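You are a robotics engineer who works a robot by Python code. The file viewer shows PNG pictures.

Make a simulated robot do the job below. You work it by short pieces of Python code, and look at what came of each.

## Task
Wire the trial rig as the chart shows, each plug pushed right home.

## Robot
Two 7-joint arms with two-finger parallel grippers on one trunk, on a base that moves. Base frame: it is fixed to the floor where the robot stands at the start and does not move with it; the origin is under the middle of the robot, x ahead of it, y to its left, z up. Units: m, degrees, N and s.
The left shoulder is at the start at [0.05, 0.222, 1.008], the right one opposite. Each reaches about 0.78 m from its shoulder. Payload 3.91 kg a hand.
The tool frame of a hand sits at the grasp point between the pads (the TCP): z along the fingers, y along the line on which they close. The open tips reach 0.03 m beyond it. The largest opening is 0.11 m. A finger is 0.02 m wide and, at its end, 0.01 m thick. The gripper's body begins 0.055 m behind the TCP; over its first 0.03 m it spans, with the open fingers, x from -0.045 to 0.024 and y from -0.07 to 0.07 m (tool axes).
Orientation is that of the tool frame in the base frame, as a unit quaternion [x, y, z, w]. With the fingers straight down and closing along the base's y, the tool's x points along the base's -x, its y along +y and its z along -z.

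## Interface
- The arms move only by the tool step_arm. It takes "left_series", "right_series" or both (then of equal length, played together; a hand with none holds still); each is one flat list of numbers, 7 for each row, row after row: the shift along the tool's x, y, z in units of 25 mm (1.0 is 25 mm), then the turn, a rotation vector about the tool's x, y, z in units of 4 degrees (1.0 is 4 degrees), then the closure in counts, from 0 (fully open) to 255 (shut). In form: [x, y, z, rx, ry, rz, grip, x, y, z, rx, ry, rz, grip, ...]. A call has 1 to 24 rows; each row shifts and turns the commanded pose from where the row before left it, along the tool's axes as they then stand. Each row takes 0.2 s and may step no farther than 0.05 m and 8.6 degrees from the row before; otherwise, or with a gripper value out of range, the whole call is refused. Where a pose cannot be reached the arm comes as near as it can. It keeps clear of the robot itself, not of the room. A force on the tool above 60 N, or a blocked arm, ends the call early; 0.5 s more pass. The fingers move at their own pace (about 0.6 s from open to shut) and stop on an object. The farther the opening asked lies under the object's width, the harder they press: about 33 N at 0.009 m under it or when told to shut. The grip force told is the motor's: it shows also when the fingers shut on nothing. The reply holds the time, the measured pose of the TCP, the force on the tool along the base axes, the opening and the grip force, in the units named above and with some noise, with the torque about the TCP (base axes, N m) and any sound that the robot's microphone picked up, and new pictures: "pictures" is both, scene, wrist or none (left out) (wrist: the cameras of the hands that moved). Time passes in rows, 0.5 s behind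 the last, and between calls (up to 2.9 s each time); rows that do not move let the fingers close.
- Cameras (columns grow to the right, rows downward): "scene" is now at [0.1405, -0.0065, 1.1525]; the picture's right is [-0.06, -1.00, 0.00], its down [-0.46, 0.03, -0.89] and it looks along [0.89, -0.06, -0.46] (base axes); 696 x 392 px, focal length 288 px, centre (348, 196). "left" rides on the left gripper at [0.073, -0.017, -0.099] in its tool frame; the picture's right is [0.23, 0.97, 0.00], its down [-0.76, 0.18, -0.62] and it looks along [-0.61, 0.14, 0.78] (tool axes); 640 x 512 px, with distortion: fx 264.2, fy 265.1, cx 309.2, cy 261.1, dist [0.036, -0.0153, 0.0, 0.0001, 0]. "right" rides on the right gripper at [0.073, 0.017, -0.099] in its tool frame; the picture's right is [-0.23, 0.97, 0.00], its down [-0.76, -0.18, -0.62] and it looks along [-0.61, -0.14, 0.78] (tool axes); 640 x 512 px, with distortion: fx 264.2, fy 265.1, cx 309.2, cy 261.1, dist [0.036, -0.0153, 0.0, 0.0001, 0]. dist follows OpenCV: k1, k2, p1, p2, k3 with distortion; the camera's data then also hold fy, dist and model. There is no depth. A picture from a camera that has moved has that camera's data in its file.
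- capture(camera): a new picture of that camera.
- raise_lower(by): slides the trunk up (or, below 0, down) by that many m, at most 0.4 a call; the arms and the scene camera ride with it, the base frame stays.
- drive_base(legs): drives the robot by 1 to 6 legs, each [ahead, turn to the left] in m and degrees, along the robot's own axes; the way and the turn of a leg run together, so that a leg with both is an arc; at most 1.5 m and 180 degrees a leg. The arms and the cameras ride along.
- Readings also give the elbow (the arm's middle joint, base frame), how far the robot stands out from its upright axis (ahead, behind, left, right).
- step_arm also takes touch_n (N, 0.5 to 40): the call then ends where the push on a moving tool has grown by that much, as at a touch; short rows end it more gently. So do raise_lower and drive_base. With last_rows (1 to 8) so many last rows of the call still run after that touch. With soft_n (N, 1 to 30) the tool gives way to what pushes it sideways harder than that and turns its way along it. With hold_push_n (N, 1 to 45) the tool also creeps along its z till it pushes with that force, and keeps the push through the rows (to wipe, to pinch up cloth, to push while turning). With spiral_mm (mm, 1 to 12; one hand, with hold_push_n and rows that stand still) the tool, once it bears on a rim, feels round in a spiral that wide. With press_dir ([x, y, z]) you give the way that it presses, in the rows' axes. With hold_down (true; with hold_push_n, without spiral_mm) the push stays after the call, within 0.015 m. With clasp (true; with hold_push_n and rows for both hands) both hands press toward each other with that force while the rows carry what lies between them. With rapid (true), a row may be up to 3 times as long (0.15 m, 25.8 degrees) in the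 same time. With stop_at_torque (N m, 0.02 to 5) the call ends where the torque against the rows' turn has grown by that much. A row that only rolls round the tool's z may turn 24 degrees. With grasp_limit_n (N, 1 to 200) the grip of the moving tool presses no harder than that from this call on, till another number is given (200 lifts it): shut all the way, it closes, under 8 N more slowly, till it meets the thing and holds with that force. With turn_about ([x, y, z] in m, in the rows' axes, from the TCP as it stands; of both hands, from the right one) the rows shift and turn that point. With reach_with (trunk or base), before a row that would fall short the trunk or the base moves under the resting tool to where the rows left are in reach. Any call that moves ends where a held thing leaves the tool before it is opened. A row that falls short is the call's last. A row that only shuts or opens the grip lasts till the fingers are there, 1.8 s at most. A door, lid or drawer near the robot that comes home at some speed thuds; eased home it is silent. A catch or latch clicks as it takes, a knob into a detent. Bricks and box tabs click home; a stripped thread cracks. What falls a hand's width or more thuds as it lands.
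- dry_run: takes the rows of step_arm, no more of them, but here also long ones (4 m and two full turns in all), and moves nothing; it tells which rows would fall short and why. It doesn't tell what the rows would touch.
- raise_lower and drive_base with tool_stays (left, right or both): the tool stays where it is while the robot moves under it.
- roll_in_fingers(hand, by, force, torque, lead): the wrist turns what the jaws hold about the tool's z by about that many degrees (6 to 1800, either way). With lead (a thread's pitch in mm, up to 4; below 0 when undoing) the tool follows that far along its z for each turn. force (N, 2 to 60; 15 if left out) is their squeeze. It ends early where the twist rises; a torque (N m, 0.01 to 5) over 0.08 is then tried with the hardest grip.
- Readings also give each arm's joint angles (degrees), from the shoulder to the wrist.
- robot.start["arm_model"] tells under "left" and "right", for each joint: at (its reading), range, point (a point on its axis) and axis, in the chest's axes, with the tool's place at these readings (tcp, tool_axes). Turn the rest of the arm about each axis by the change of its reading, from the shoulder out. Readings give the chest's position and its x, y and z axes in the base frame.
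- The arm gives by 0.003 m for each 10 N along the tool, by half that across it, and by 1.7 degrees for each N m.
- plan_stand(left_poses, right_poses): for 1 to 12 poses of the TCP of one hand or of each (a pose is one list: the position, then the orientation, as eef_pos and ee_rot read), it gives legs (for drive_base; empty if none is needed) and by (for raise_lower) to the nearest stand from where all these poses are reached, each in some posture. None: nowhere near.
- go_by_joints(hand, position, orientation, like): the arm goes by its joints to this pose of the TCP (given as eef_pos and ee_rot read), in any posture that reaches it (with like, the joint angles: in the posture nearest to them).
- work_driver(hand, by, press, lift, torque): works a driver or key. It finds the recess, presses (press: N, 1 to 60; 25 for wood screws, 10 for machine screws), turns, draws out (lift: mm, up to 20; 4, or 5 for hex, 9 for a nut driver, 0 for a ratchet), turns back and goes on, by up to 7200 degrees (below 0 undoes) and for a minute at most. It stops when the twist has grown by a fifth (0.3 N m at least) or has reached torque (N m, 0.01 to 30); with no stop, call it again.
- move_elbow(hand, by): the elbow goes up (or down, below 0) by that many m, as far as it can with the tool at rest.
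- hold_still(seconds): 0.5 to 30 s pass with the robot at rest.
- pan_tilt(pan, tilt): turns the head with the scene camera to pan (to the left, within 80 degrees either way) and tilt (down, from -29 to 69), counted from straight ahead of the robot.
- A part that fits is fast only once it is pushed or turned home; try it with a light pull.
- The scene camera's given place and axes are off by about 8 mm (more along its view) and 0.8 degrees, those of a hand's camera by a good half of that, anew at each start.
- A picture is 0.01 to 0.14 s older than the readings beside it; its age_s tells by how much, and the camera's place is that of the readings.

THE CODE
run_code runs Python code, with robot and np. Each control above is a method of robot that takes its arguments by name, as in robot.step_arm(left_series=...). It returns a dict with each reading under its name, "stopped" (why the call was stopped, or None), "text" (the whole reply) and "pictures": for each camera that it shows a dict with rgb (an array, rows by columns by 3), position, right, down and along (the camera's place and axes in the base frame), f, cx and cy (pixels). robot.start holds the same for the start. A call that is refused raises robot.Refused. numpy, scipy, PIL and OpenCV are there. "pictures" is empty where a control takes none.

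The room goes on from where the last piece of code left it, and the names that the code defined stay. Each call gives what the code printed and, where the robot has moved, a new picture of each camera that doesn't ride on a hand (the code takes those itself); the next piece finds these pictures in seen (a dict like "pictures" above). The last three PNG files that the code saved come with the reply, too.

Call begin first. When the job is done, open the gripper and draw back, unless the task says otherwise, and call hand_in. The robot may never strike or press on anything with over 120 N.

Request:
begin()

```text
The code runs in /workdir/runs/start0.
t: 0.0
left_eef_pos: [0.3723, 0.1571, 1.0467]
left_ee_rot: [-0.001, 1.0, -0.001, 0.0]
left_wrist_force: [-0.2, 0.9, 0.2]
left_moment: [0.01, -0.01, -0.05]
left_opening: 0.1101
left_grasp_force: 0.0
left_joint angles: [112.4, 38.9, -73.2, 101.8, -64.4, 115.2, -108.6]
left_elbow: [0.2734, 0.3936, 1.1062]
right_eef_pos: [0.4147, -0.2121, 1.0461]
right_ee_rot: [-0.001, 1.0, 0.0, 0.0]
right_wrist_force: [0.0, 0.6, 0.5]
right_moment: [-0.01, -0.02, -0.01]
right_opening: 0.1099
right_grasp_force: 0.1
right_joint angles: [115.0, 44.0, -80.2, 93.5, -68.5, 115.2, -124.1]
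right_elbow: [0.2541, -0.4161, 1.1047]
trunk travel left (down, up): [-0.25, 0.232]
robot x, y, heading: [-0.002, -0.0012, 0.3]
stands out: [0.462, 0.293, 0.462, 0.482]
chest position: [-0.0004, 0.0001, 1.0074]
chest axes: [[1.0, 0.0, 0.0], [0.0, 1.0, 0.0], [0.0, 0.0, 1.0]]
head pan, tilt: [-3.7, 27.4]
at 0 s; pictures: scene
```

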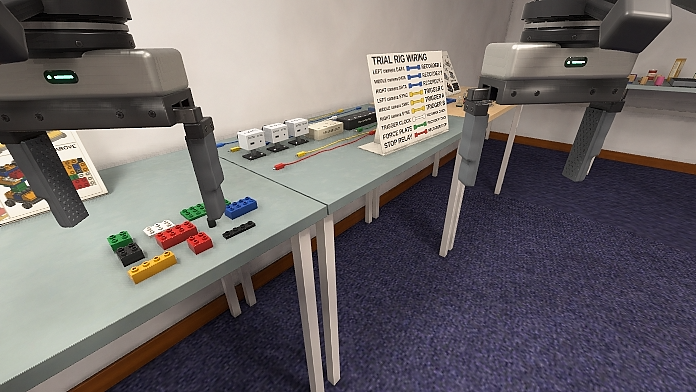

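```python
import numpy as np, cv2, json
from PIL import Image
print(robot.start.keys())
for k,v in robot.start.items():
    if k not in ('pictures','text'): print(k, v)
p=robot.start['pictures']['scene']
print({k:v for k,v in p.items() if k!='rgb'})
def save(img,name,scale=1,crop=None):
    if isinstance(img,dict): img=img['rgb']
    im=Image.fromarray(np.asarray(img).astype(np.uint8))
    if crop: im=im.crop(crop)
    if scale!=1: im=im.resize((int(im.width*scale),int(im.height*scale)),Image.BICUBIC)
    im.save(name)
save(p,'a.png',4,(200,30,480,190))
l=robot.capture(camera='left'); r=robot.capture(camera='right')
print(l.keys()); print(l['text'])
save(l['pictures']['left'],'l.png'); save(r['pictures']['right'],'r.png')
```

```text
dict_keys(['stopped', 'text', 't', 'left_eef_pos', 'left_ee_rot', 'left_wrist_force', 'left_moment', 'left_opening', 'left_grasp_force', 'left_joint angles', 'left_elbow', 'right_eef_pos', 'right_ee_rot', 'right_wrist_force', 'right_moment', 'right_opening', 'right_grasp_force', 'right_joint angles', 'right_elbow', 'trunk travel left (down, up)', 'robot x, y, heading', 'stands out', 'chest position', 'chest axes', 'head pan, tilt', 'pictures', 'arm_model'])
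stopped None
t 0.0
left_eef_pos [0.3723, 0.1571, 1.0467]
left_ee_rot [-0.001, 1.0, -0.001, 0.0]
left_wrist_force [-0.2, 0.9, 0.2]
left_moment [0.01, -0.01, -0.05]
left_opening 0.1101
left_grasp_force 0.0
left_joint angles [112.4, 38.9, -73.2, 101.8, -64.4, 115.2, -108.6]
left_elbow [0.2734, 0.3936, 1.1062]
right_eef_pos [0.4147, -0.2121, 1.0461]
right_ee_rot [-0.001, 1.0, 0.0, 0.0]
right_wrist_force [0.0, 0.6, 0.5]
right_moment [-0.01, -0.02, -0.01]
right_opening 0.1099
right_grasp_force 0.1
right_joint angles [115.0, 44.0, -80.2, 93.5, -68.5, 115.2, -124.1]
right_elbow [0.2541, -0.4161, 1.1047]
trunk travel left (down, up) [-0.25, 0.232]
robot x, y, heading [-0.002, -0.0012, 0.3]
stands out [0.462, 0.293, 0.462, 0.482]
chest position [-0.0004, 0.0001, 1.0074]
chest axes [[1.0, 0.0, 0.0], [0.0, 1.0, 0.0], [0.0, 0.0, 1.0]]
head pan, tilt [-3.7, 27.4]
arm_model {'left': {'at': [112.44, 38.91, -73.2, 101.79, -64.35, 115.16, -108.55], 'range': [[-66.0, 170.0], [-23.0, 147.0], [-147.0, 147.0], [2.0, 144.0], [-164.0, 164.0], [-115.0, 115.0], [-172.0, 172.0]], 'point': [[0.05, 0.1578, 0.0], [0.05, 0.2222, 0.0], [0.1142, 0.2783, 0.0265], [0.273, 0.3942, 0.0983], [0.3155, 0.3245, 0.1454], [0.3721, 0.1565, 0.2287], [0.3721, 0.1565, 0.1737]], 'axis': [[0.0, -1.0, 0.0], [-0.3817, 0.0, 0.9243], [-0.7193, -0.628, -0.297], [0.5331, -0.2249, -0.8156], [-0.2891, 0.8576, -0.4254], [0.9475, 0.3197, 0.0006], [-0.0006, 0.0, 1.0]], 'slides': [False, False, False, False, False, False, False], 'tcp': [0.3722, 0.1565, 0.0387], 'tool_axes': [[-1.0, -0.0016, -0.0006], [-0.0016, 1.0, 0.0], [0.0006, 0.0, -1.0]]}, 'right': {'at': [115.04, 44.04, -80.16, 93.54, -68.55, 115.16, -124.07], 'range': [[-66.0, 170.0], [-23.0, 147.0], [-147.0, 147.0], [2.0, 144.0], [-164.0, 164.0], [-115.0, 115.0], [-172.0,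 172.0]], 'point': [[0.05, -0.1578, 0.0], [0.05, -0.2222, 0.0], [0.1081, -0.2843, 0.0272], [0.2548, -0.415, 0.0994], [0.3152, -0.3589, 0.1452], [0.4145, -0.212, 0.2285], [0.4145, -0.212, 0.1735]], 'axis': [[0.0, -1.0, 0.0], [0.4233, 0.0, -0.906], [0.6512, -0.6952, 0.3043], [-0.5247, -0.1228, 0.8424], [0.507, 0.7498, 0.4252], [-0.8283, 0.5602, -0.0001], [0.0, -0.0001, -1.0]], 'slides': [False, False, False, False, False, False, False], 'tcp': [0.4145, -0.2121, 0.0385], 'tool_axes': [[-1.0, -0.0001, 0.0], [-0.0001, 1.0, -0.0001], [0.0, -0.0001, -1.0]]}}
{'position': array([ 0.1405, -0.0065,  1.1525]), 'right': array([-0.0645, -0.9979,  0.    ]), 'down': array([-0.459 ,  0.0297, -0.8879]), 'along': array([ 0.8861, -0.0573, -0.46  ]), 'f': 287.6, 'cx': 348.0, 'cy': 196.0, 'age_s': 0.106}
dict_keys(['stopped', 'text', 'taken', 'pictures'])
taken
at 0 s; pictures: a.png, l.png, r.png
```

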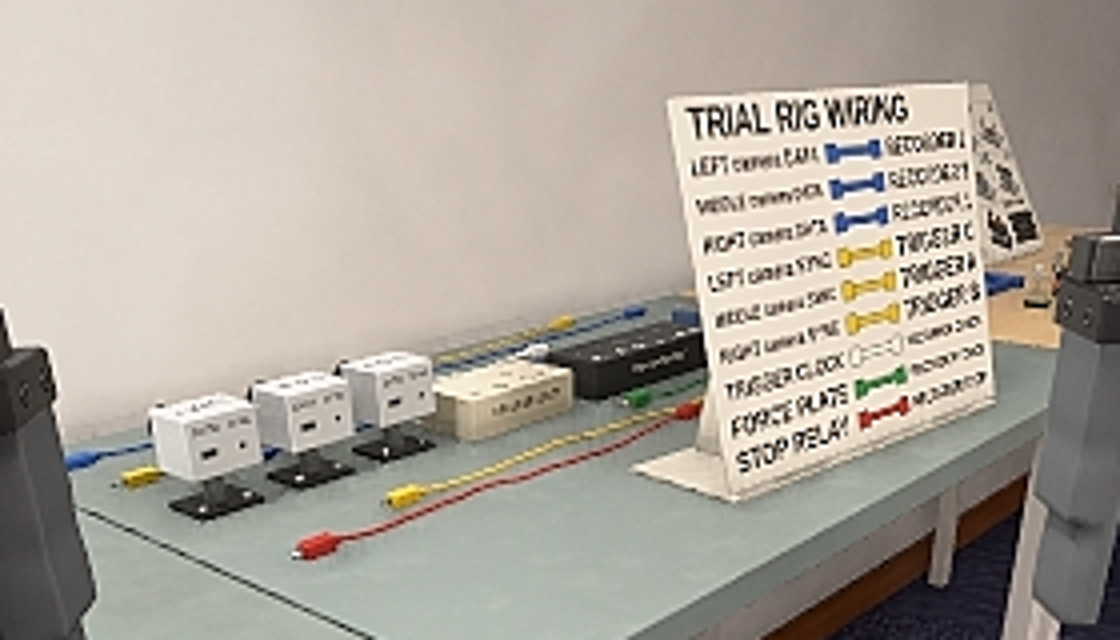

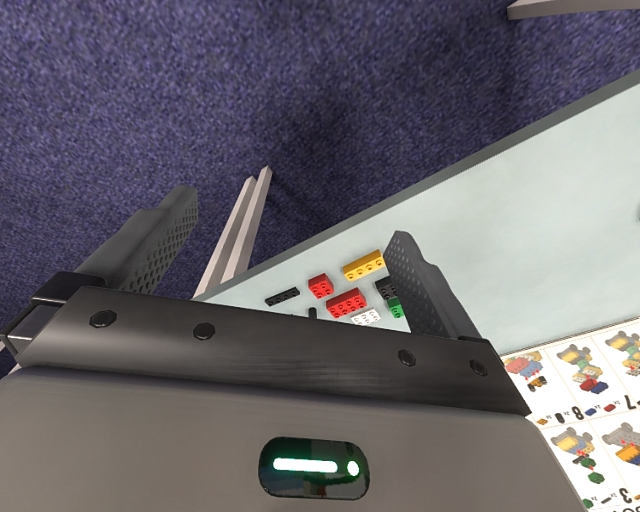

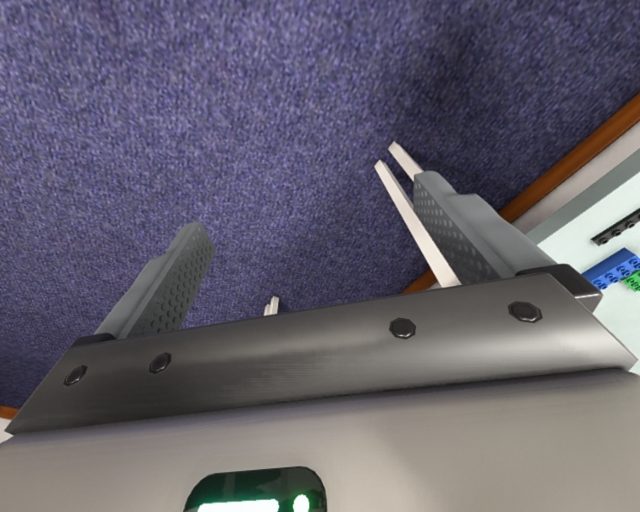

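```python
from scipy.spatial.transform import Rotation as R
np.set_printoptions(precision=4,suppress=True,linewidth=160)
def ray(p,u,v):
    if 'dist' in p:
        K=np.array([[p['f'],0,p['cx']],[0,p.get('fy',p['f']),p['cy']],[0,0,1.]])
        x,y=cv2.undistortPoints(np.array([[[u,v]]],float),K,np.array(p['dist'],float))[0,0]
    else:
        x,y=(u-p['cx'])/p['f'],(v-p['cy'])/p['f']
    d=np.array(p['along'])+x*np.array(p['right'])+y*np.array(p['down'])
    return np.array(p['position'],float),d/np.linalg.norm(d)
def onz(p,u,v,z):
    o,d=ray(p,u,v); return o+d*(z-o[2])/d[2]
def proj(p,P):
    P=np.atleast_2d(np.array(P,float))-np.array(p['position'])
    c=np.stack([P@np.array(p['right']),P@np.array(p['down']),P@np.array(p['along'])],1)
    x=c[:,0]/c[:,2]; y=c[:,1]/c[:,2]
    if 'dist' in p:
        k1,k2,p1,p2,k3=p['dist']; r2=x*x+y*y; s=1+k1*r2+k2*r2**2+k3*r2**3
        x,y=x*s+2*p1*x*y+p2*(r2+2*x*x), y*s+p1*(r2+2*y*y)+2*p2*x*y
    return np.stack([p['cx']+p['f']*x,p['cy']+p.get('fy',p['f'])*y],1).squeeze()
def tri(obs):
    A=np.zeros((3,3));b=np.zeros(3);rs=[]
    for p,u,v in obs:
        o,d=ray(p,u,v);M=np.eye(3)-np.outer(d,d);A+=M;b+=M@o;rs.append((o,M))
    P=np.linalg.solve(A,b)
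    return P,np.array([np.linalg.norm(M@(P-o)) for o,M in rs])
print({k:v for k,v in l['pictures']['left'].items() if k!='rgb'})
for uv in [(334,383),(318,392),(446,256),(498,194)]:
    print(uv,onz(p,*uv,0))
for z in (0.72,0.75,0.8):
  print(z,[onz(p,*uv,z) for uv in [(327,207),(0,372),(219,156),(462,132),(250,155),(275,167),(385,155),(448,131)]])
a=robot.pan_tilt(pan=-45,tilt=25); save(a['pictures']['scene'],'a.png')
b=robot.pan_tilt(pan=45,tilt=25); save(b['pictures']['scene'],'b.png')
c=robot.pan_tilt(pan=-3,tilt=50); 
```

```text
{'position': array([0.2987, 0.1388, 1.1464]), 'right': array([-0.2296,  0.9733, -0.0005]), 'down': array([0.7605, 0.1798, 0.6239]), 'along': array([ 0.6073,  0.1429, -0.7815]), 'f': 264.2, 'cx': 309.2, 'cy': 261.1, 'fy': 265.1, 'dist': array([ 0.036 , -0.0153,  0.    ,  0.0001,  0.    ]), 'model': 'radial', 'age_s': 0.079}
(334, 383) [0.7969 0.0053 0.    ]
(318, 392) [0.7681 0.066  0.    ]
(446, 256) [ 1.5129 -0.7051  0.    ]
(498, 194) [ 2.3134 -1.4743  0.    ]
0.72 [array([0.9051, 0.0081, 0.72  ]), array([0.435 , 0.4971, 0.72  ]), array([1.3986, 0.4898, 0.72  ]), array([ 1.7271, -0.7638,  0.72  ]), array([1.4033, 0.3548, 0.72  ]), array([1.2481, 0.2188, 0.72  ]), array([ 1.364 , -0.2528,  0.72  ]), array([ 1.7539, -0.6919,  0.72  ])]
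0.75 [array([0.8521, 0.0071, 0.75  ]), array([0.4146, 0.4622, 0.75  ]), array([1.3113, 0.4554, 0.75  ]), array([ 1.6171, -0.7112,  0.75  ]), array([1.3157, 0.3297, 0.75  ]), array([1.1713, 0.2032, 0.75  ]), array([ 1.2792, -0.2358,  0.75  ]), array([ 1.642 , -0.6444,  0.75  ])]
0.8 [array([0.7637, 0.0054, 0.8   ]), array([0.3805, 0.404 , 0.8   ]), array([1.1659, 0.398 , 0.8   ]), array([ 1.4337, -0.6237,  0.8   ]), array([1.1697, 0.2879, 0.8   ]), array([1.0432, 0.1771, 0.8   ]), array([ 1.1377, -0.2073,  0.8   ]), array([ 1.4555, -0.5651,  0.8   ])]
at 5 s; pictures: scene, a.png, b.png
```

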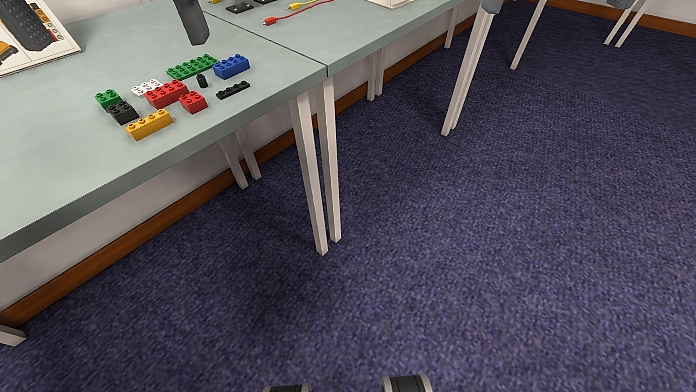

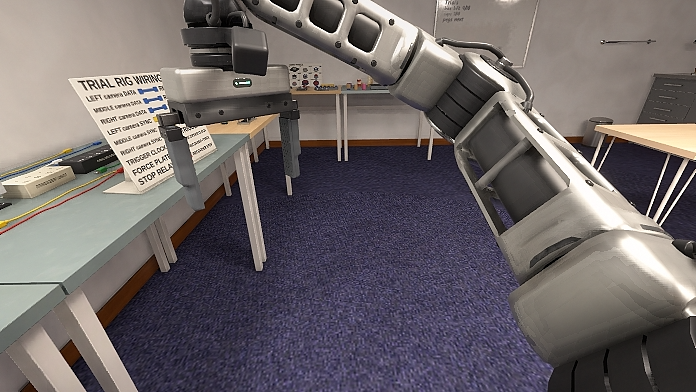

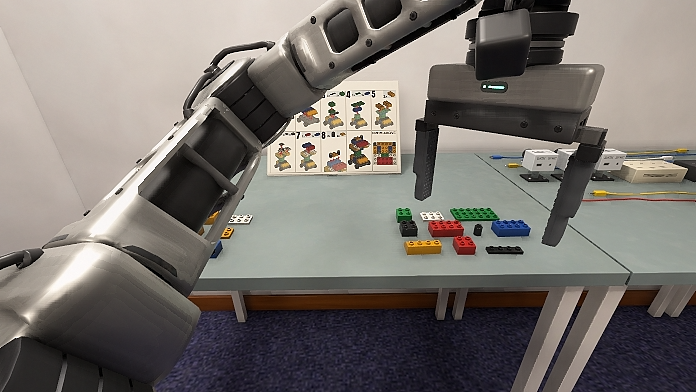

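```python
pb=b['pictures']['scene']; pl=l['pictures']['left']; pc=c['pictures']['scene']
save(pl,'a.png',4,(240,230,420,340)); save(pb,'b.png',4,(380,190,660,300))
print(tri([(pb,504,250),(pl,282,296)]))
print(tri([(pb,423,245),(pl,363,265)]))
for z in (0.79,0.8,0.81,0.82):
    A=onz(pb,200,277,z);B=onz(pb,631,273,z);C=onz(pb,476,154,z)
    print(z,A,B,C,np.degrees(np.arctan2(*(B-A)[1::-1])),np.degrees(np.arctan2(*(C-B)[1::-1])))
```

```text
(array([0.5901, 0.1684, 0.8654]), array([0.0034, 0.0034]))
(array([0.5055, 0.2708, 0.8642]), array([0.0068, 0.0068]))
0.79 [0.2156 0.5696 0.79  ] [ 0.8041 -0.0021  0.79  ] [1.3719 0.5392 0.79  ] -44.1704345041318 43.62734210083006
0.8 [0.2128 0.5561 0.8   ] [ 0.7852 -0.      0.8   ] [1.3376 0.5265 0.8   ] -44.170434504131805 43.62734210083006
0.81 [0.2099 0.5425 0.81  ] [0.7663 0.002  0.81  ] [1.3032 0.5137 0.81  ] -44.17043450413181 43.62734210083007
0.82 [0.2071 0.5289 0.82  ] [0.7474 0.004  0.82  ] [1.2688 0.501  0.82  ] -44.170434504131805 43.62734210083008
at 5 s; pictures: a.png, b.png
```

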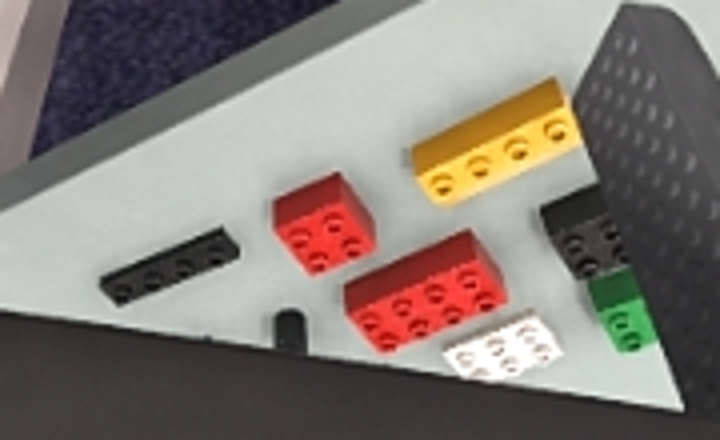

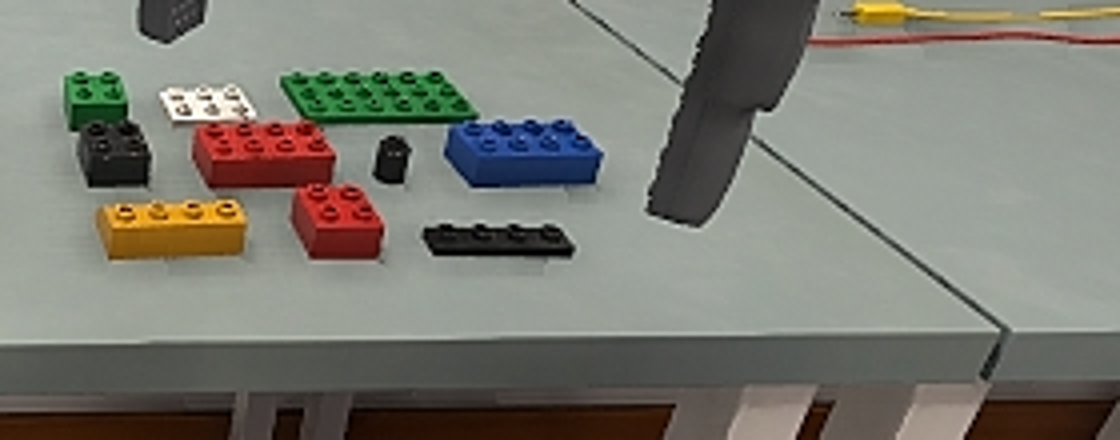

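```python
r_=robot.raise_lower(by=0.2); print(r_['stopped'])
robot.pan_tilt(pan=0,tilt=35)
r_=robot.drive_base(legs=[[0,-50],[0.9,0],[0,95]]); print(r_['text'])
```

```text
None
t: 20.6
left_eef_pos: [0.7549, -0.3555, 1.2469]
left_ee_rot: [-0.355, 0.935, 0.0, 0.0]
left_wrist_force: [-0.7, -0.1, -0.8]
left_moment: [-0.01, -0.01, 0.01]
left_opening: 0.1101
left_grasp_force: 0.1
left_joint angles: [112.4, 38.8, -73.0, 101.6, -64.4, 115.3, -108.6]
left_elbow: [0.5244, -0.2457, 1.3075]
right_eef_pos: [1.0299, -0.604, 1.2467]
right_ee_rot: [-0.354, 0.935, 0.001, 0.0]
right_wrist_force: [-0.8, -0.2, -0.2]
right_moment: [0.0, 0.03, -0.02]
right_opening: 0.1099
right_grasp_force: 0.1
right_joint angles: [114.9, 44.0, -79.9, 93.4, -68.6, 115.4, -124.0]
right_elbow: [1.0453, -0.8616, 1.3051]
trunk travel left (down, up): [-0.449, 0.033]
robot x, y, heading: [0.5791, -0.7187, 41.5]
stands out: [0.462, 0.293, 0.461, 0.482]
chest position: [0.5781, -0.7208, 1.2062]
chest axes: [[0.7492, 0.6623, 0.0], [-0.6623, 0.7492, 0.0002], [0.0002, -0.0002, 1.0]]
head pan, tilt: [0.0, 34.9]
at 21 s; pictures: scene
```

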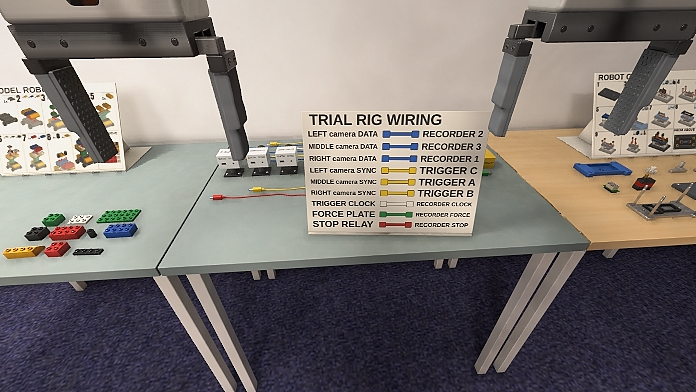

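```python
ps=seen['scene']
save(ps,'a.png',4,(200,100,510,250))
Z=0.85
for n,uv in dict(FL=(158,268),FR=(589,243),BL=(226,146),chartL=(307,238),chartR=(474,234),cam1=(233,174),cam3=(289,172),red=(215,198),yel=(255,189)).items():
    print(n,onz(ps,*uv,Z))
```

```text
FL [ 0.7242 -0.0365  0.85  ]
FR [ 1.4409 -0.7301  0.85  ]
BL [1.1437 0.424  0.85  ]
chartL [ 1.0034 -0.2093  0.85  ]
chartR [ 1.2891 -0.5106  0.85  ]
cam1 [1.0468 0.2063 0.85  ]
cam3 [1.1788 0.077  0.85  ]
red [0.9383 0.1204 0.85  ]
yel [1.0435 0.0736 0.85  ]
at 21 s; pictures: a.png
```

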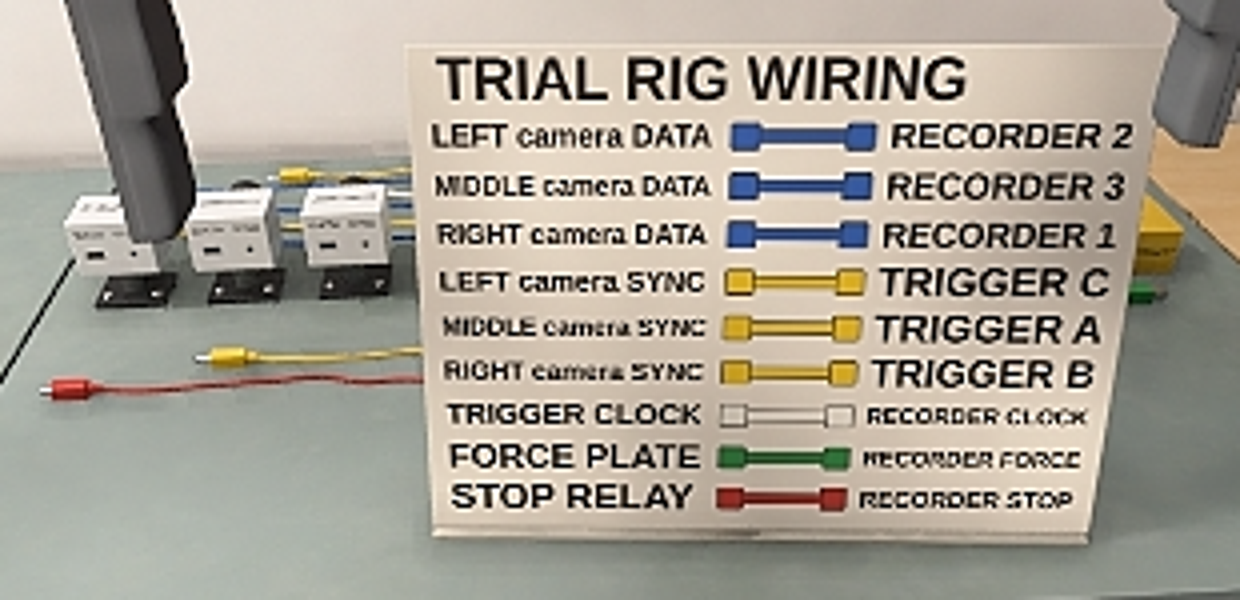

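```python
S=r_
TH=np.radians(45.9)
RT=R.from_euler('z',TH).as_matrix(); OT=np.array([0.7242,-0.0365,0.0])
def t2b(P): return np.asarray(P,float)@RT.T+OT
def b2t(P): return (np.asarray(P,float)-OT)@RT
GR={'left':0,'right':0}
def upd(r):
    global S
    if 'left_eef_pos' in r: S=r
    return r
def pose(h):
    "pose in table frame"
    return b2t(S[h+'_eef_pos']), RT.T@R.from_quat(S[h+'_ee_rot']).as_matrix()
def cam(p):
    q=dict(p); q['position']=b2t(p['position'])
    for k in ('right','down','along'): q[k]=np.asarray(p[k])@RT
    return q
def cap(c):
    return cam(robot.capture(camera=c)['pictures'][c])
DOWN=np.diag([-1.,1,-1])
def ori(yaw=0,pitch=0,roll=0):
    "fingers down; yaw about world z; pitch>0 tips fingers forward (away from the camera side); roll about tool x"
    return R.from_euler('z',yaw,degrees=True).as_matrix()@R.from_euler('y',-pitch,degrees=True).as_matrix()@DOWN@R.from_euler('x',roll,degrees=True).as_matrix()
def mkrows(p0,R0,wps,grip,step=0.03,ang=7.0,nmin=1):
    rows=[];p=np.array(p0,float);Rc=R0.copy()
    for (p1,R1) in wps:
        p1=np.array(p1,float)
        if R1 is None: R1=Rc
        rv=R.from_matrix(Rc.T@R1).as_rotvec()
        n=max(nmin,int(np.ceil(np.linalg.norm(p1-p)/step-1e-9)),int(np.ceil(np.degrees(np.linalg.norm(rv))/ang-1e-9)))
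        dp=(p1-p)/n; dr=rv/n
        for i in range(n):
            rows.append(list(Rc.T@dp/0.025)+list(np.degrees(dr)/4)+[grip])
            Rc=Rc@R.from_rotvec(dr).as_matrix()
        p=p1
    return rows
def flat(rows): return [float(x) for r in rows for x in r]
def brief(h):
    p,Rm=pose(h)
    return f"{h} p={p} z={Rm[:,2]} y={Rm[:,1]} F={np.array(S[h+'_wrist_force'])@RT} open={S[h+'_opening']} gf={S[h+'_grasp_force']} q={S[h+'_joint angles']} elb={b2t(S[h+'_elbow'])}"
def base():
    x,y,hd=S['robot x, y, heading']; return b2t([x,y,0])[:2], hd-np.degrees(TH), S['chest position'][2]
def run(h,rows,**kw):
    for i in range(0,len(rows),24):
        r=upd(robot.step_arm(**{h+'_series':flat(rows[i:i+24])},**kw))
        extra=[x for x in r['text'].split('\n') if x.split(':')[0] not in KNOWN]
        if r['stopped'] or extra: print('  !!',r['stopped'],extra)
        if r['stopped']: break
    return r
KNOWN=set(robot.start.keys())
def move(h,p=None,Rm=None,grip=None,via=(),step=0.03,ang=7.0,fix=True,quiet=False,**kw):
    if grip is not None: GR[h]=grip
    p0,R0=pose(h)
    if p is None: p=p0
    if Rm is None: Rm=R0
    r=run(h,mkrows(p0,R0,list(via)+[(p,Rm)],GR[h],step,ang),**kw)
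    if fix and not r['stopped']:
        p1,R1=pose(h); e=np.linalg.norm(p1-p); a=np.degrees(R.from_matrix(R1.T@Rm).magnitude())
        if 0.0015<e<0.02 or (0.8<a<6 and e<0.02):
            r=run(h,mkrows(p1,R1,[(p,Rm)],GR[h],step,ang),**kw)
    if not quiet: print(brief(h))
    return r
def dry(h,wps):
    p0,R0=pose(h)
    return robot.dry_run(**{h+'_series':flat(mkrows(p0,R0,wps,GR[h],step=1.0,ang=90))})['text']
print(base()); print(brief('left')); print(brief('right'))
pt=cam(ps)
for n,uv in dict(FL=(158,268),FR=(589,243),BL=(226,146),chartL=(307,238),chartR=(474,234),cam1=(233,174),cam3=(289,172),red=(215,198),yel=(255,189)).items():
    print(n,onz(pt,*uv,Z))
p0_=cam(robot.start['pictures']['scene'])
print('chart TL',tri([(pt,301.5,111),(p0_,367,54.5)]),'TR',tri([(pt,493,111),(p0_,442,50.5)]))
print('chart BL',tri([(pt,308,235),(p0_,384,155)]),'BR',tri([(pt,472,236),(p0_,449,130.5)]))
print('wheels',onz(pc,287,386,0.15),onz(pc,407,377,0.15))
L=cap('left');Rr=cap('right');save(L,'l.png');save(Rr,'r.png')
```

```text
(array([-0.5909, -0.3706]), np.float64(-4.399999999999999), 1.2062)
left p=[-0.2077 -0.244   1.2469] z=[ 0.  0. -1.] y=[0.0753 0.9972 0.    ] F=[-0.559   0.4331 -0.8   ] open=0.1101 gf=0.1 q=[112.4, 38.8, -73.0, 101.6, -64.4, 115.3, -108.6] elb=[-0.2893 -0.0021  1.3075]
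right p=[-0.1948 -0.6145  1.2467] z=[ 0.0009  0.0018 -1.    ] y=[0.0772 0.997  0.0019] F=[-0.7004  0.4353 -0.2   ] open=0.1099 gf=0.1 q=[114.9, 44.0, -79.9, 93.4, -68.6, 115.4, -124.0] elb=[-0.3691 -0.8048  1.3051]
FL [-0.   -0.    0.85]
FR [ 0.0006 -0.9974  0.85  ]
BL [0.6227 0.0192 0.85  ]
chartL [ 0.0702 -0.3208  0.85  ]
chartR [ 0.0527 -0.7356  0.85  ]
cam1 [ 0.3989 -0.0627  0.85  ]
cam3 [ 0.3979 -0.2475  0.85  ]
red [ 0.2617 -0.0445  0.85  ]
yel [ 0.3013 -0.1527  0.85  ]
chart TL (array([ 0.1906, -0.3254,  1.1289]), array([0.0039, 0.0039])) TR (array([ 0.1434, -0.7446,  1.1355]), array([0.0056, 0.0056]))
chart BL (array([ 0.104 , -0.3201,  0.8353]), array([0.0047, 0.0047])) BR (array([ 0.0611, -0.7352,  0.8416]), array([0.0045, 0.0045]))
wheels [0.2442 0.1614 0.15  ] [ 0.2475 -0.1805  0.15  ]
at 21 s; pictures: l.png, r.png
```

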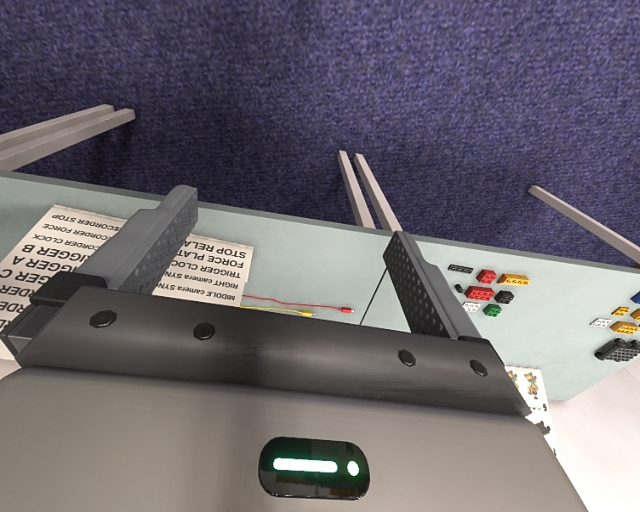

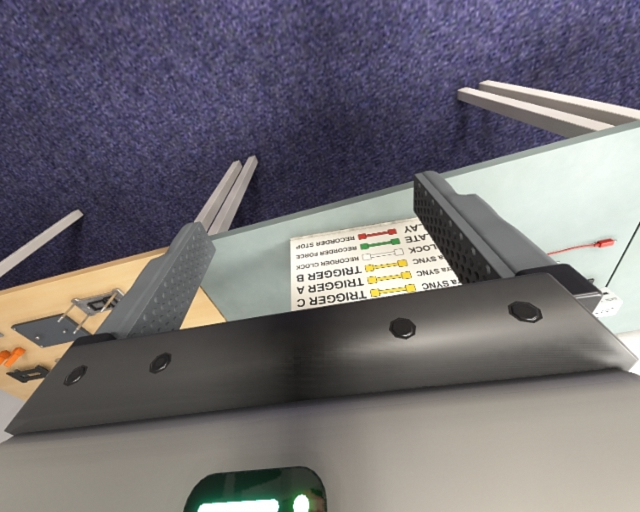

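```python
upd(robot.drive_base(legs=[[0,4.4],[0.22,0]])); print(base(),S['stopped'])
a=upd(robot.pan_tilt(pan=0,tilt=69)); save(a['pictures']['scene'],'a.png'); print(cam(a['pictures']['scene'])['position'])
a=upd(robot.pan_tilt(pan=0,tilt=35))
L=cap('left');Rr=cap('right');save(L,'l.png');save(Rr,'r.png')
print(brief('left')); print(brief('right'))
```

```text
(array([-0.3768, -0.3726]), np.float64(-0.10000000000000142), 1.208) None
[-0.2736 -0.3709  1.2913]
left p=[-0.0015 -0.2153  1.2463] z=[-0.0011  0.0026 -1.    ] y=[-0.      1.      0.0026] F=[-0.7203 -0.8373 -0.1   ] open=0.1101 gf=0.1 q=[112.4, 38.8, -73.0, 101.6, -64.4, 115.4, -108.6] elb=[-0.0983  0.0242  1.305 ]
right p=[ 0.0405 -0.5831  1.2462] z=[ 0.  0. -1.] y=[-0.  1.  0.] F=[-0.1525 -0.7048 -0.2   ] open=0.1099 gf=0.0 q=[114.9, 44.0, -79.9, 93.4, -68.6, 115.4, -124.0] elb=[-0.1158 -0.7878  1.306 ]
at 26 s; pictures: scene, a.png, l.png, r.png
```

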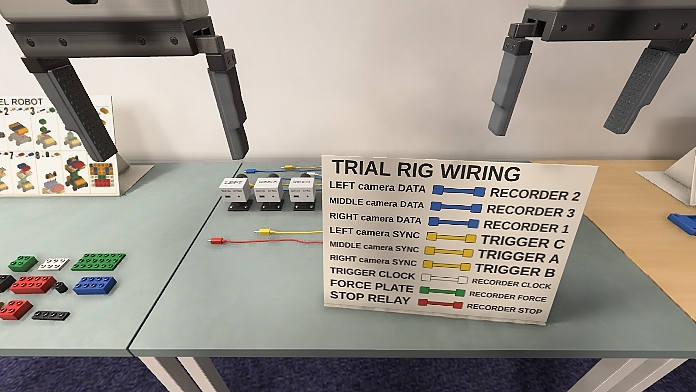

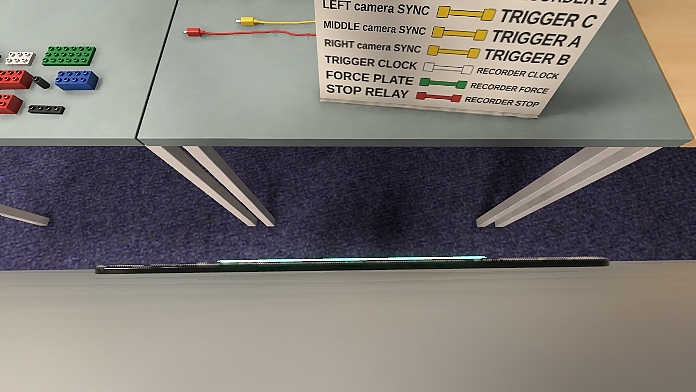

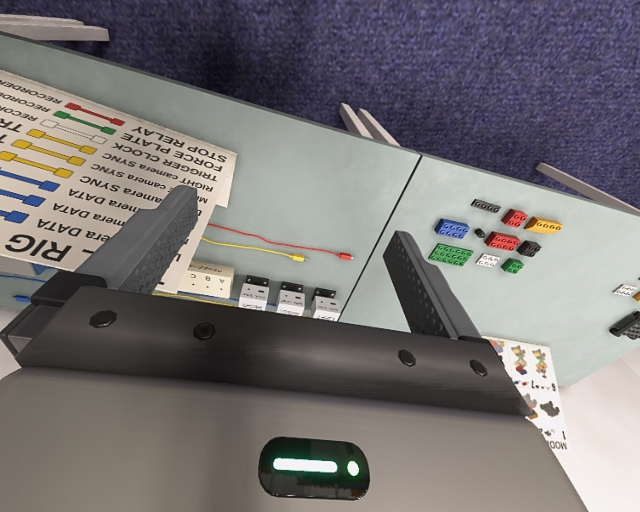

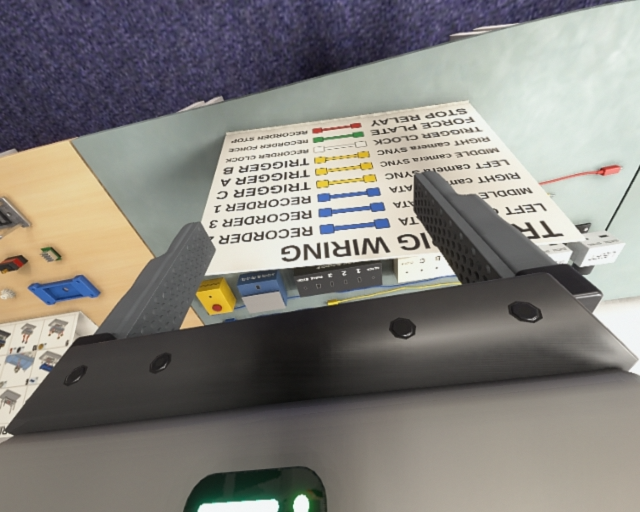

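```python
print(dry('left',[([0.2,-0.2,1.28],ori(0,15))]))
print(dry('right',[([0.22,-0.62,1.28],ori(0,15))]))
```

```text
every row is in reach
every row is in reach
at 26 s; pictures: scene
```

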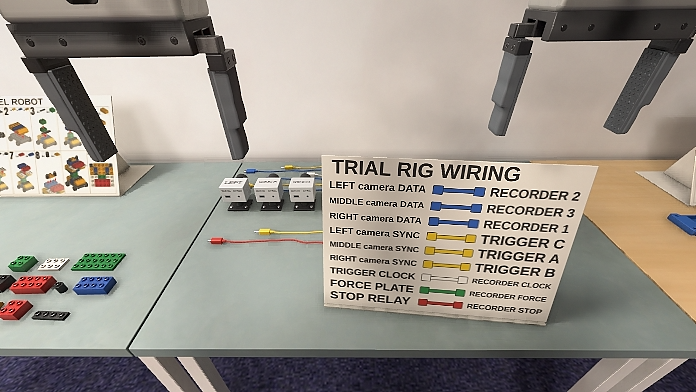

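```python
pa=cam(robot.pan_tilt(pan=0,tilt=69)['pictures']['scene'])
for uv in [(252,226),(272,226),(480,226),(497,226)]: print(onz(pa,*uv,0))
print(onz(pa,139,138,Z),onz(pa,696,141,Z))
upd(robot.pan_tilt(pan=0,tilt=40))
move('left',[0.2,-0.2,1.28],ori(0,15))
move('right',[0.22,-0.62,1.28],ori(0,15))
upd(robot.drive_base(legs=[[0.12,0]])); print(base(),S['stopped'],S['stands out'])
L=cap('left');Rr=cap('right');save(L,'l.png');save(Rr,'r.png')
```

```text
[0.0769 0.0732 0.    ]
[ 0.0769 -0.0193  0.    ]
[ 0.0768 -0.9817  0.    ]
[ 0.0767 -1.0603  0.    ]
[0.0078 0.0019 0.85  ] [ 0.0014 -0.989   0.85  ]
  !! None ["left joints allow a turn about the tool's z of: [20.0, -330.0]"]
  !! None ["left joints allow a turn about the tool's z of: [20.0, -330.0]"]
left p=[ 0.2014 -0.2011  1.2799] z=[ 0.2538  0.0042 -0.9672] y=[0.0013 1.     0.0047] F=[-0.348   0.3591  0.1   ] open=0.1101 gf=0.0 q=[121.0, 19.9, -95.7, 52.1, -78.0, 99.5, -147.7] elb=[-0.0755 -0.0659  1.3538]
  !! None ["right joints allow a turn about the tool's z of: [330.0, -10.0]"]
right p=[ 0.2204 -0.6193  1.2797] z=[ 0.2578 -0.0014 -0.9662] y=[-0.0005  1.     -0.0016] F=[-0.1999  0.7811  0.7   ] open=0.1099 gf=0.1 q=[120.4, 24.0, -98.1, 43.9, -78.9, 98.9, -160.4] elb=[-0.0833 -0.6946  1.3475]
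(array([-0.2541, -0.3708]), np.float64(0.10000000000000142), 1.2071) None [0.622, 0.293, 0.369, 0.387]
at 35 s; pictures: scene, l.png, r.png
```

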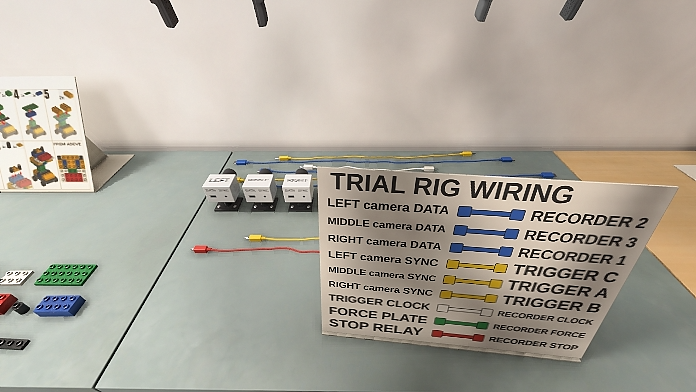

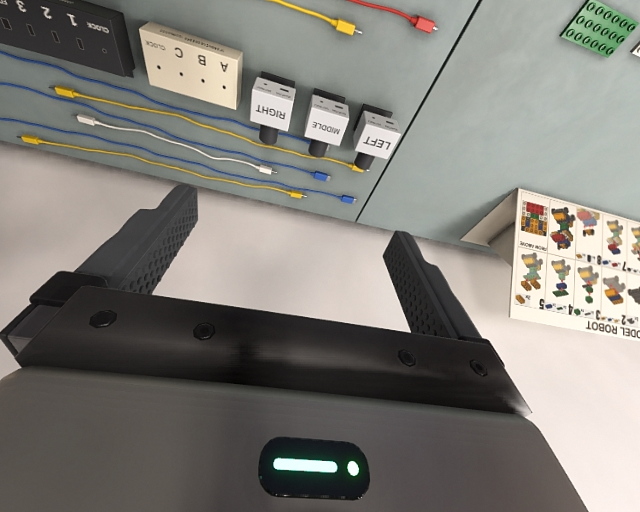

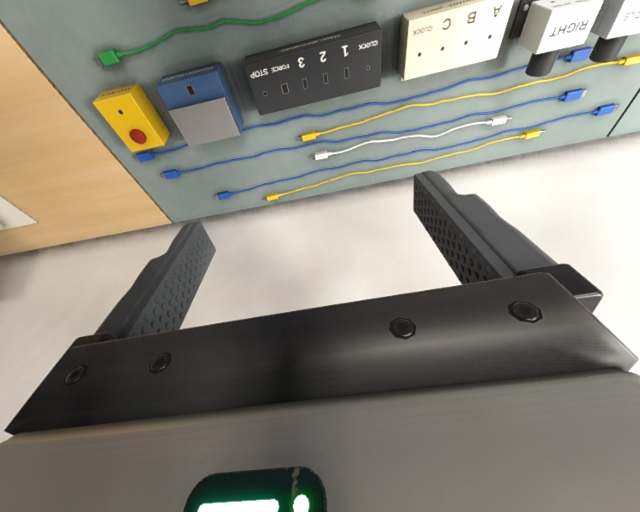

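```python
KNOWN|={"left joints allow a turn about the tool's z of","right joints allow a turn about the tool's z of"}
V={'L1':L,'R1':Rr,'S1':seen['scene'] and cam(seen['scene'])}
def ortho(p,z,xr,yr,res=0.001):
    xs=np.arange(xr[1],xr[0],-res); ys=np.arange(yr[1],yr[0],-res)
    X,Y=np.meshgrid(xs,ys,indexing='ij')
    uv=proj(p,np.stack([X.ravel(),Y.ravel(),np.full(X.size,z)],1)).reshape(X.shape+(2,)).astype(np.float32)
    return cv2.remap(np.ascontiguousarray(p['rgb']),uv[...,0],uv[...,1],cv2.INTER_CUBIC)
def grid(im,xr,yr,res,st=0.05,lines=False):
    im=im.copy()
    for x in np.arange(np.ceil(xr[0]/st)*st,xr[1],st):
        r=int(round((xr[1]-x)/res)); cv2.line(im,(0,r),(im.shape[1] if lines else 12,r),(255,0,255),1); cv2.putText(im,f'{x:.3f}',(14,r+4),0,0.4,(255,0,255),1)
    for y in np.arange(np.ceil(yr[0]/st)*st,yr[1],st):
        c=int(round((yr[1]-y)/res)); cv2.line(im,(c,0),(c,im.shape[0] if lines else 12),(255,0,255),1); cv2.putText(im,f'{y:.3f}',(c-22,24),0,0.4,(255,0,255),1)
    return im
def so(p,name,z,xr,yr,res,st=0.05,lines=False):
    save(grid(ortho(p,z,xr,yr,res),xr,yr,res,st,lines),name)
move('left',[0.28,-0.22,1.22],ori(0,-10))
move('right',[0.28,-0.68,1.23],ori(0,-10))
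V['L2']=cap('left');V['R2']=cap('right')
so(V['L2'],'a.png',Z,(0.1,0.68),(-0.65,0.05),0.0006); so(V['R2'],'b.png',Z,(0.1,0.68),(-1.03,-0.33),0.0006)
save(np.hstack([V['L2']['rgb'][::-1,::-1],V['R2']['rgb'][::-1,::-1]]),'c.png')
```

```text
left p=[ 0.2807 -0.2198  1.2196] z=[-0.175   0.0004 -0.9846] y=[-0.0012  1.      0.0007] F=[ 0.8462 -0.1547 -0.4   ] open=0.1101 gf=0.0 q=[113.1, 13.3, -95.6, 42.8, -68.7, 115.0, -147.7] elb=[ 0.0683 -0.0952  1.3215]
right p=[ 0.281  -0.6807  1.2309] z=[-0.1769  0.0014 -0.9842] y=[0.0007 1.     0.0013] F=[ 0.707  -0.0111 -0.6   ] open=0.1099 gf=0.2 q=[119.4, 27.8, -110.8, 39.9, -66.4, 115.6, -168.6] elb=[ 0.0419 -0.7156  1.3298]
at 38 s; pictures: scene, a.png, b.png, c.png
```

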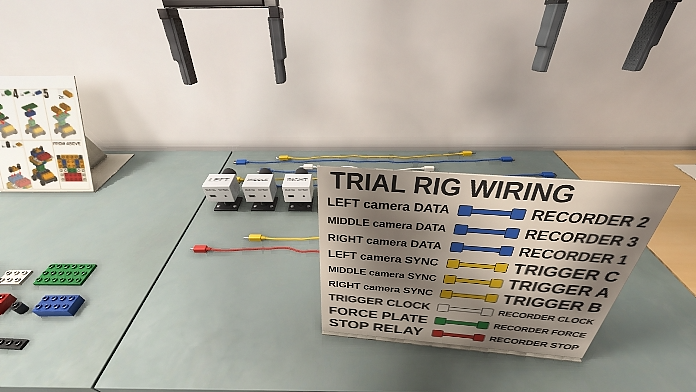

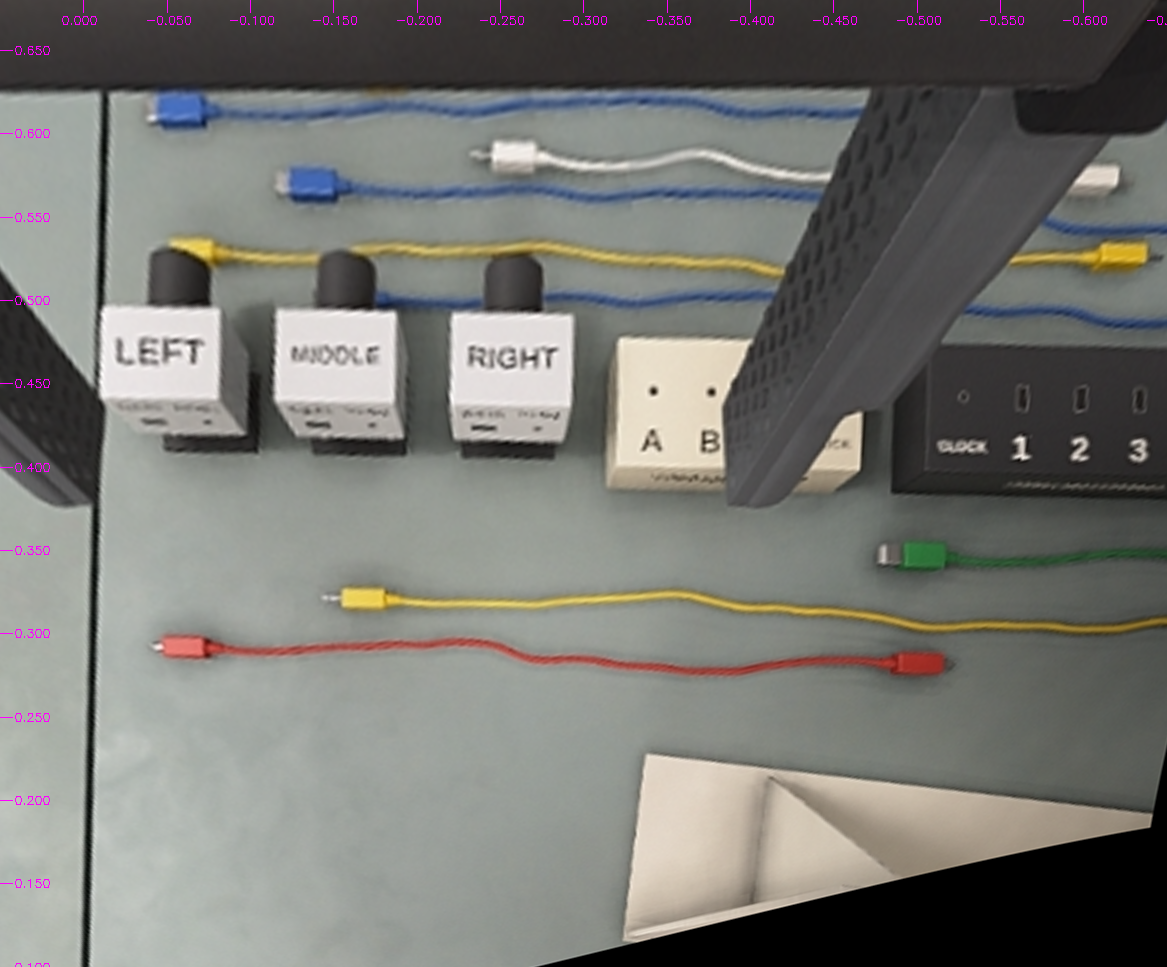

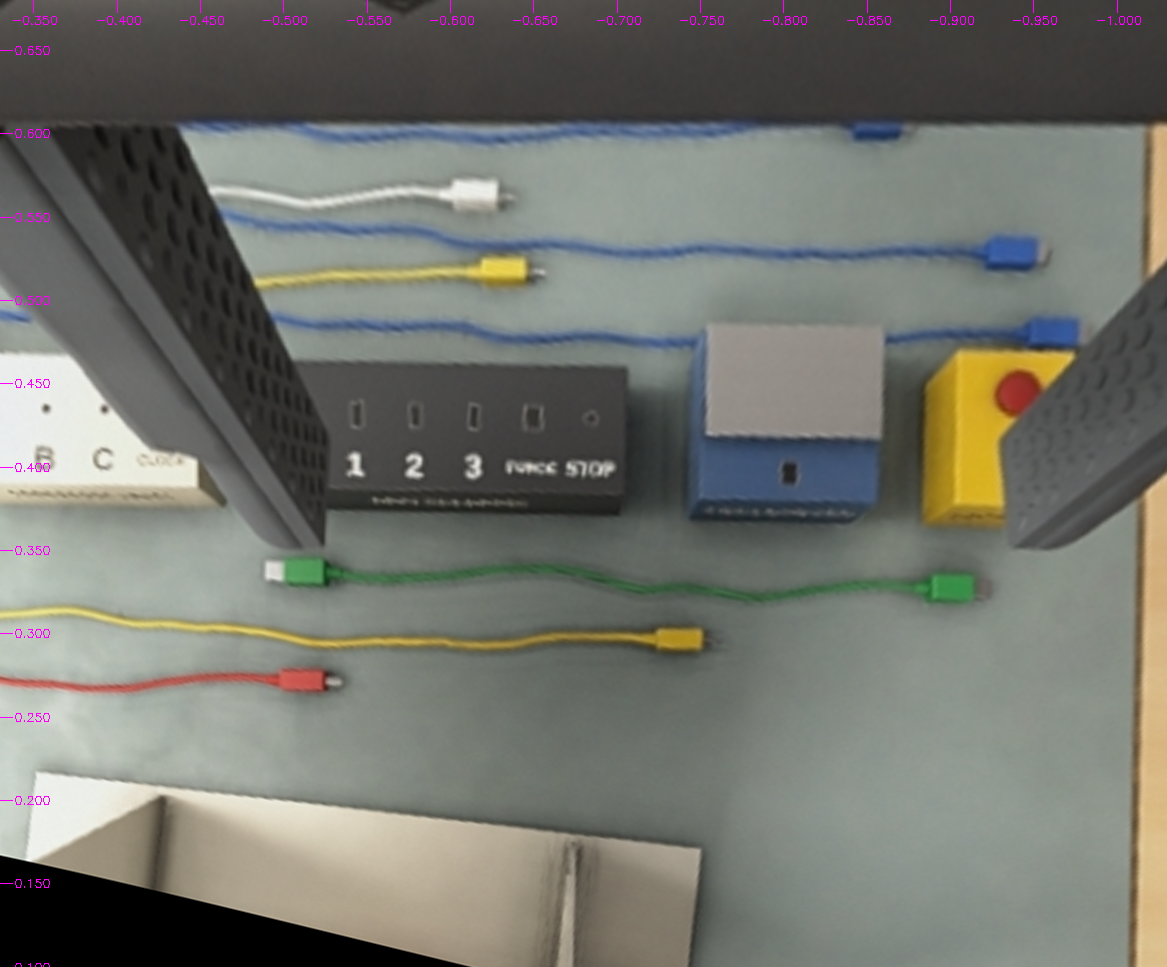

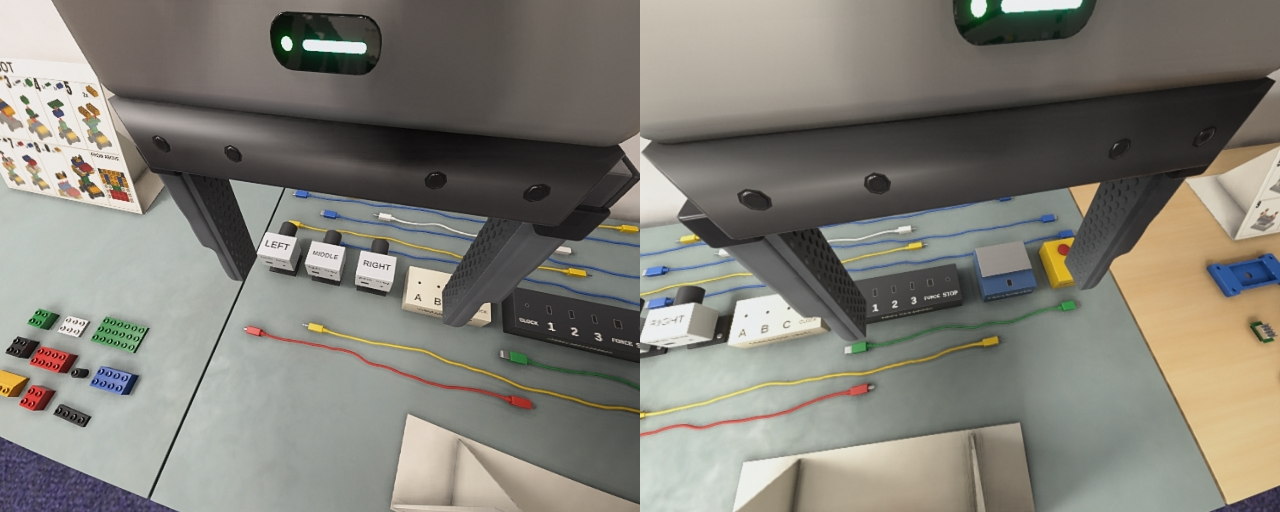

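```python
import time
AM=robot.start['arm_model']
def fk(h,q):
    m=AM[h]; Rc=np.eye(3); t=np.zeros(3); pts=[];axs=[]
    for i in range(7):
        a=np.array(m['axis'][i]);a=a/np.linalg.norm(a);pt=np.array(m['point'][i])
        pts.append(Rc@pt+t);axs.append(Rc@a)
        th=np.radians(q[i]-m['at'][i]); K=np.array([[0,-a[2],a[1]],[a[2],0,-a[0]],[-a[1],a[0],0]])
        Ri=np.eye(3)+np.sin(th)*K+(1-np.cos(th))*K@K
        t=Rc@(pt-Ri@pt)+t; Rc=Rc@Ri
    return Rc@np.array(m['tcp'])+t, Rc@np.array(m['tool_axes']).T, np.array(pts), np.array(axs)
def chest():
    return b2t(S['chest position']), RT.T@np.array(S['chest axes']).T
def fkw(h,q,ch=None):
    c,Rch=ch or chest(); p,Rm,pts,axs=fk(h,q)
    return Rch@p+c,Rch@Rm,pts@Rch.T+c,axs@Rch.T
for h in ('left','right'):
    p,Rm,pts,_=fkw(h,S[h+'_joint angles']); print(p-pose(h)[0],np.degrees(R.from_matrix(Rm.T@pose(h)[1]).magnitude())); print(pts)
move('left',[0.25,-0.10,1.0],ori(0,15),via=[([0.25,-0.10,1.22],ori(0,15))])
V['L3']=cap('left')
move('left',[0.30,-0.11,0.94],ori(0,25))
V['L4']=cap('left')
save(V['L3']['rgb'][::-1,::-1][200:],'a.png',2);save(V['L4']['rgb'][::-1,::-1][200:],'b.png',2)
```

```text
[ 0.0005 -0.0005 -0.0003] 0.10867635162193016
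[[-0.2029 -0.2128  1.2048]
 [-0.2033 -0.1484  1.2048]
 [-0.1236 -0.1276  1.2392]
 [ 0.0675 -0.0983  1.3194]
 [ 0.152  -0.1255  1.3509]
 [ 0.3141 -0.2205  1.4065]
 [ 0.3045 -0.2204  1.3523]]
[ 0.0002 -0.0001 -0.0005] 0.18465530063287047
[[-0.2011 -0.5284  1.2048]
 [-0.2007 -0.5928  1.2048]
 [-0.1317 -0.6341  1.2436]
 [ 0.0405 -0.7138  1.3321]
 [ 0.1291 -0.716   1.3642]
 [ 0.3143 -0.6811  1.4175]
 [ 0.3048 -0.681   1.3633]]
left p=[ 0.2505 -0.0998  1.0009] z=[ 0.2645  0.0045 -0.9644] y=[-0.0021  1.      0.0041] F=[ 1.1268 -0.3006 -0.1   ] open=0.1101 gf=0.0 q=[97.8, 54.6, -104.5, 100.1, -98.3, 70.6, -132.9] elb=[-0.019   0.0853  1.2263]
left p=[ 0.3011 -0.1071  0.9402] z=[ 0.4267 -0.0026 -0.9044] y=[ 0.      1.     -0.0029] F=[ 0.6396  0.2021 -0.1   ] open=0.1101 gf=0.0 q=[89.0, 48.7, -107.1, 91.5, -111.8, 54.7, -127.9] elb=[0.0059 0.0645 1.2018]
at 43 s; pictures: scene, a.png, b.png
```

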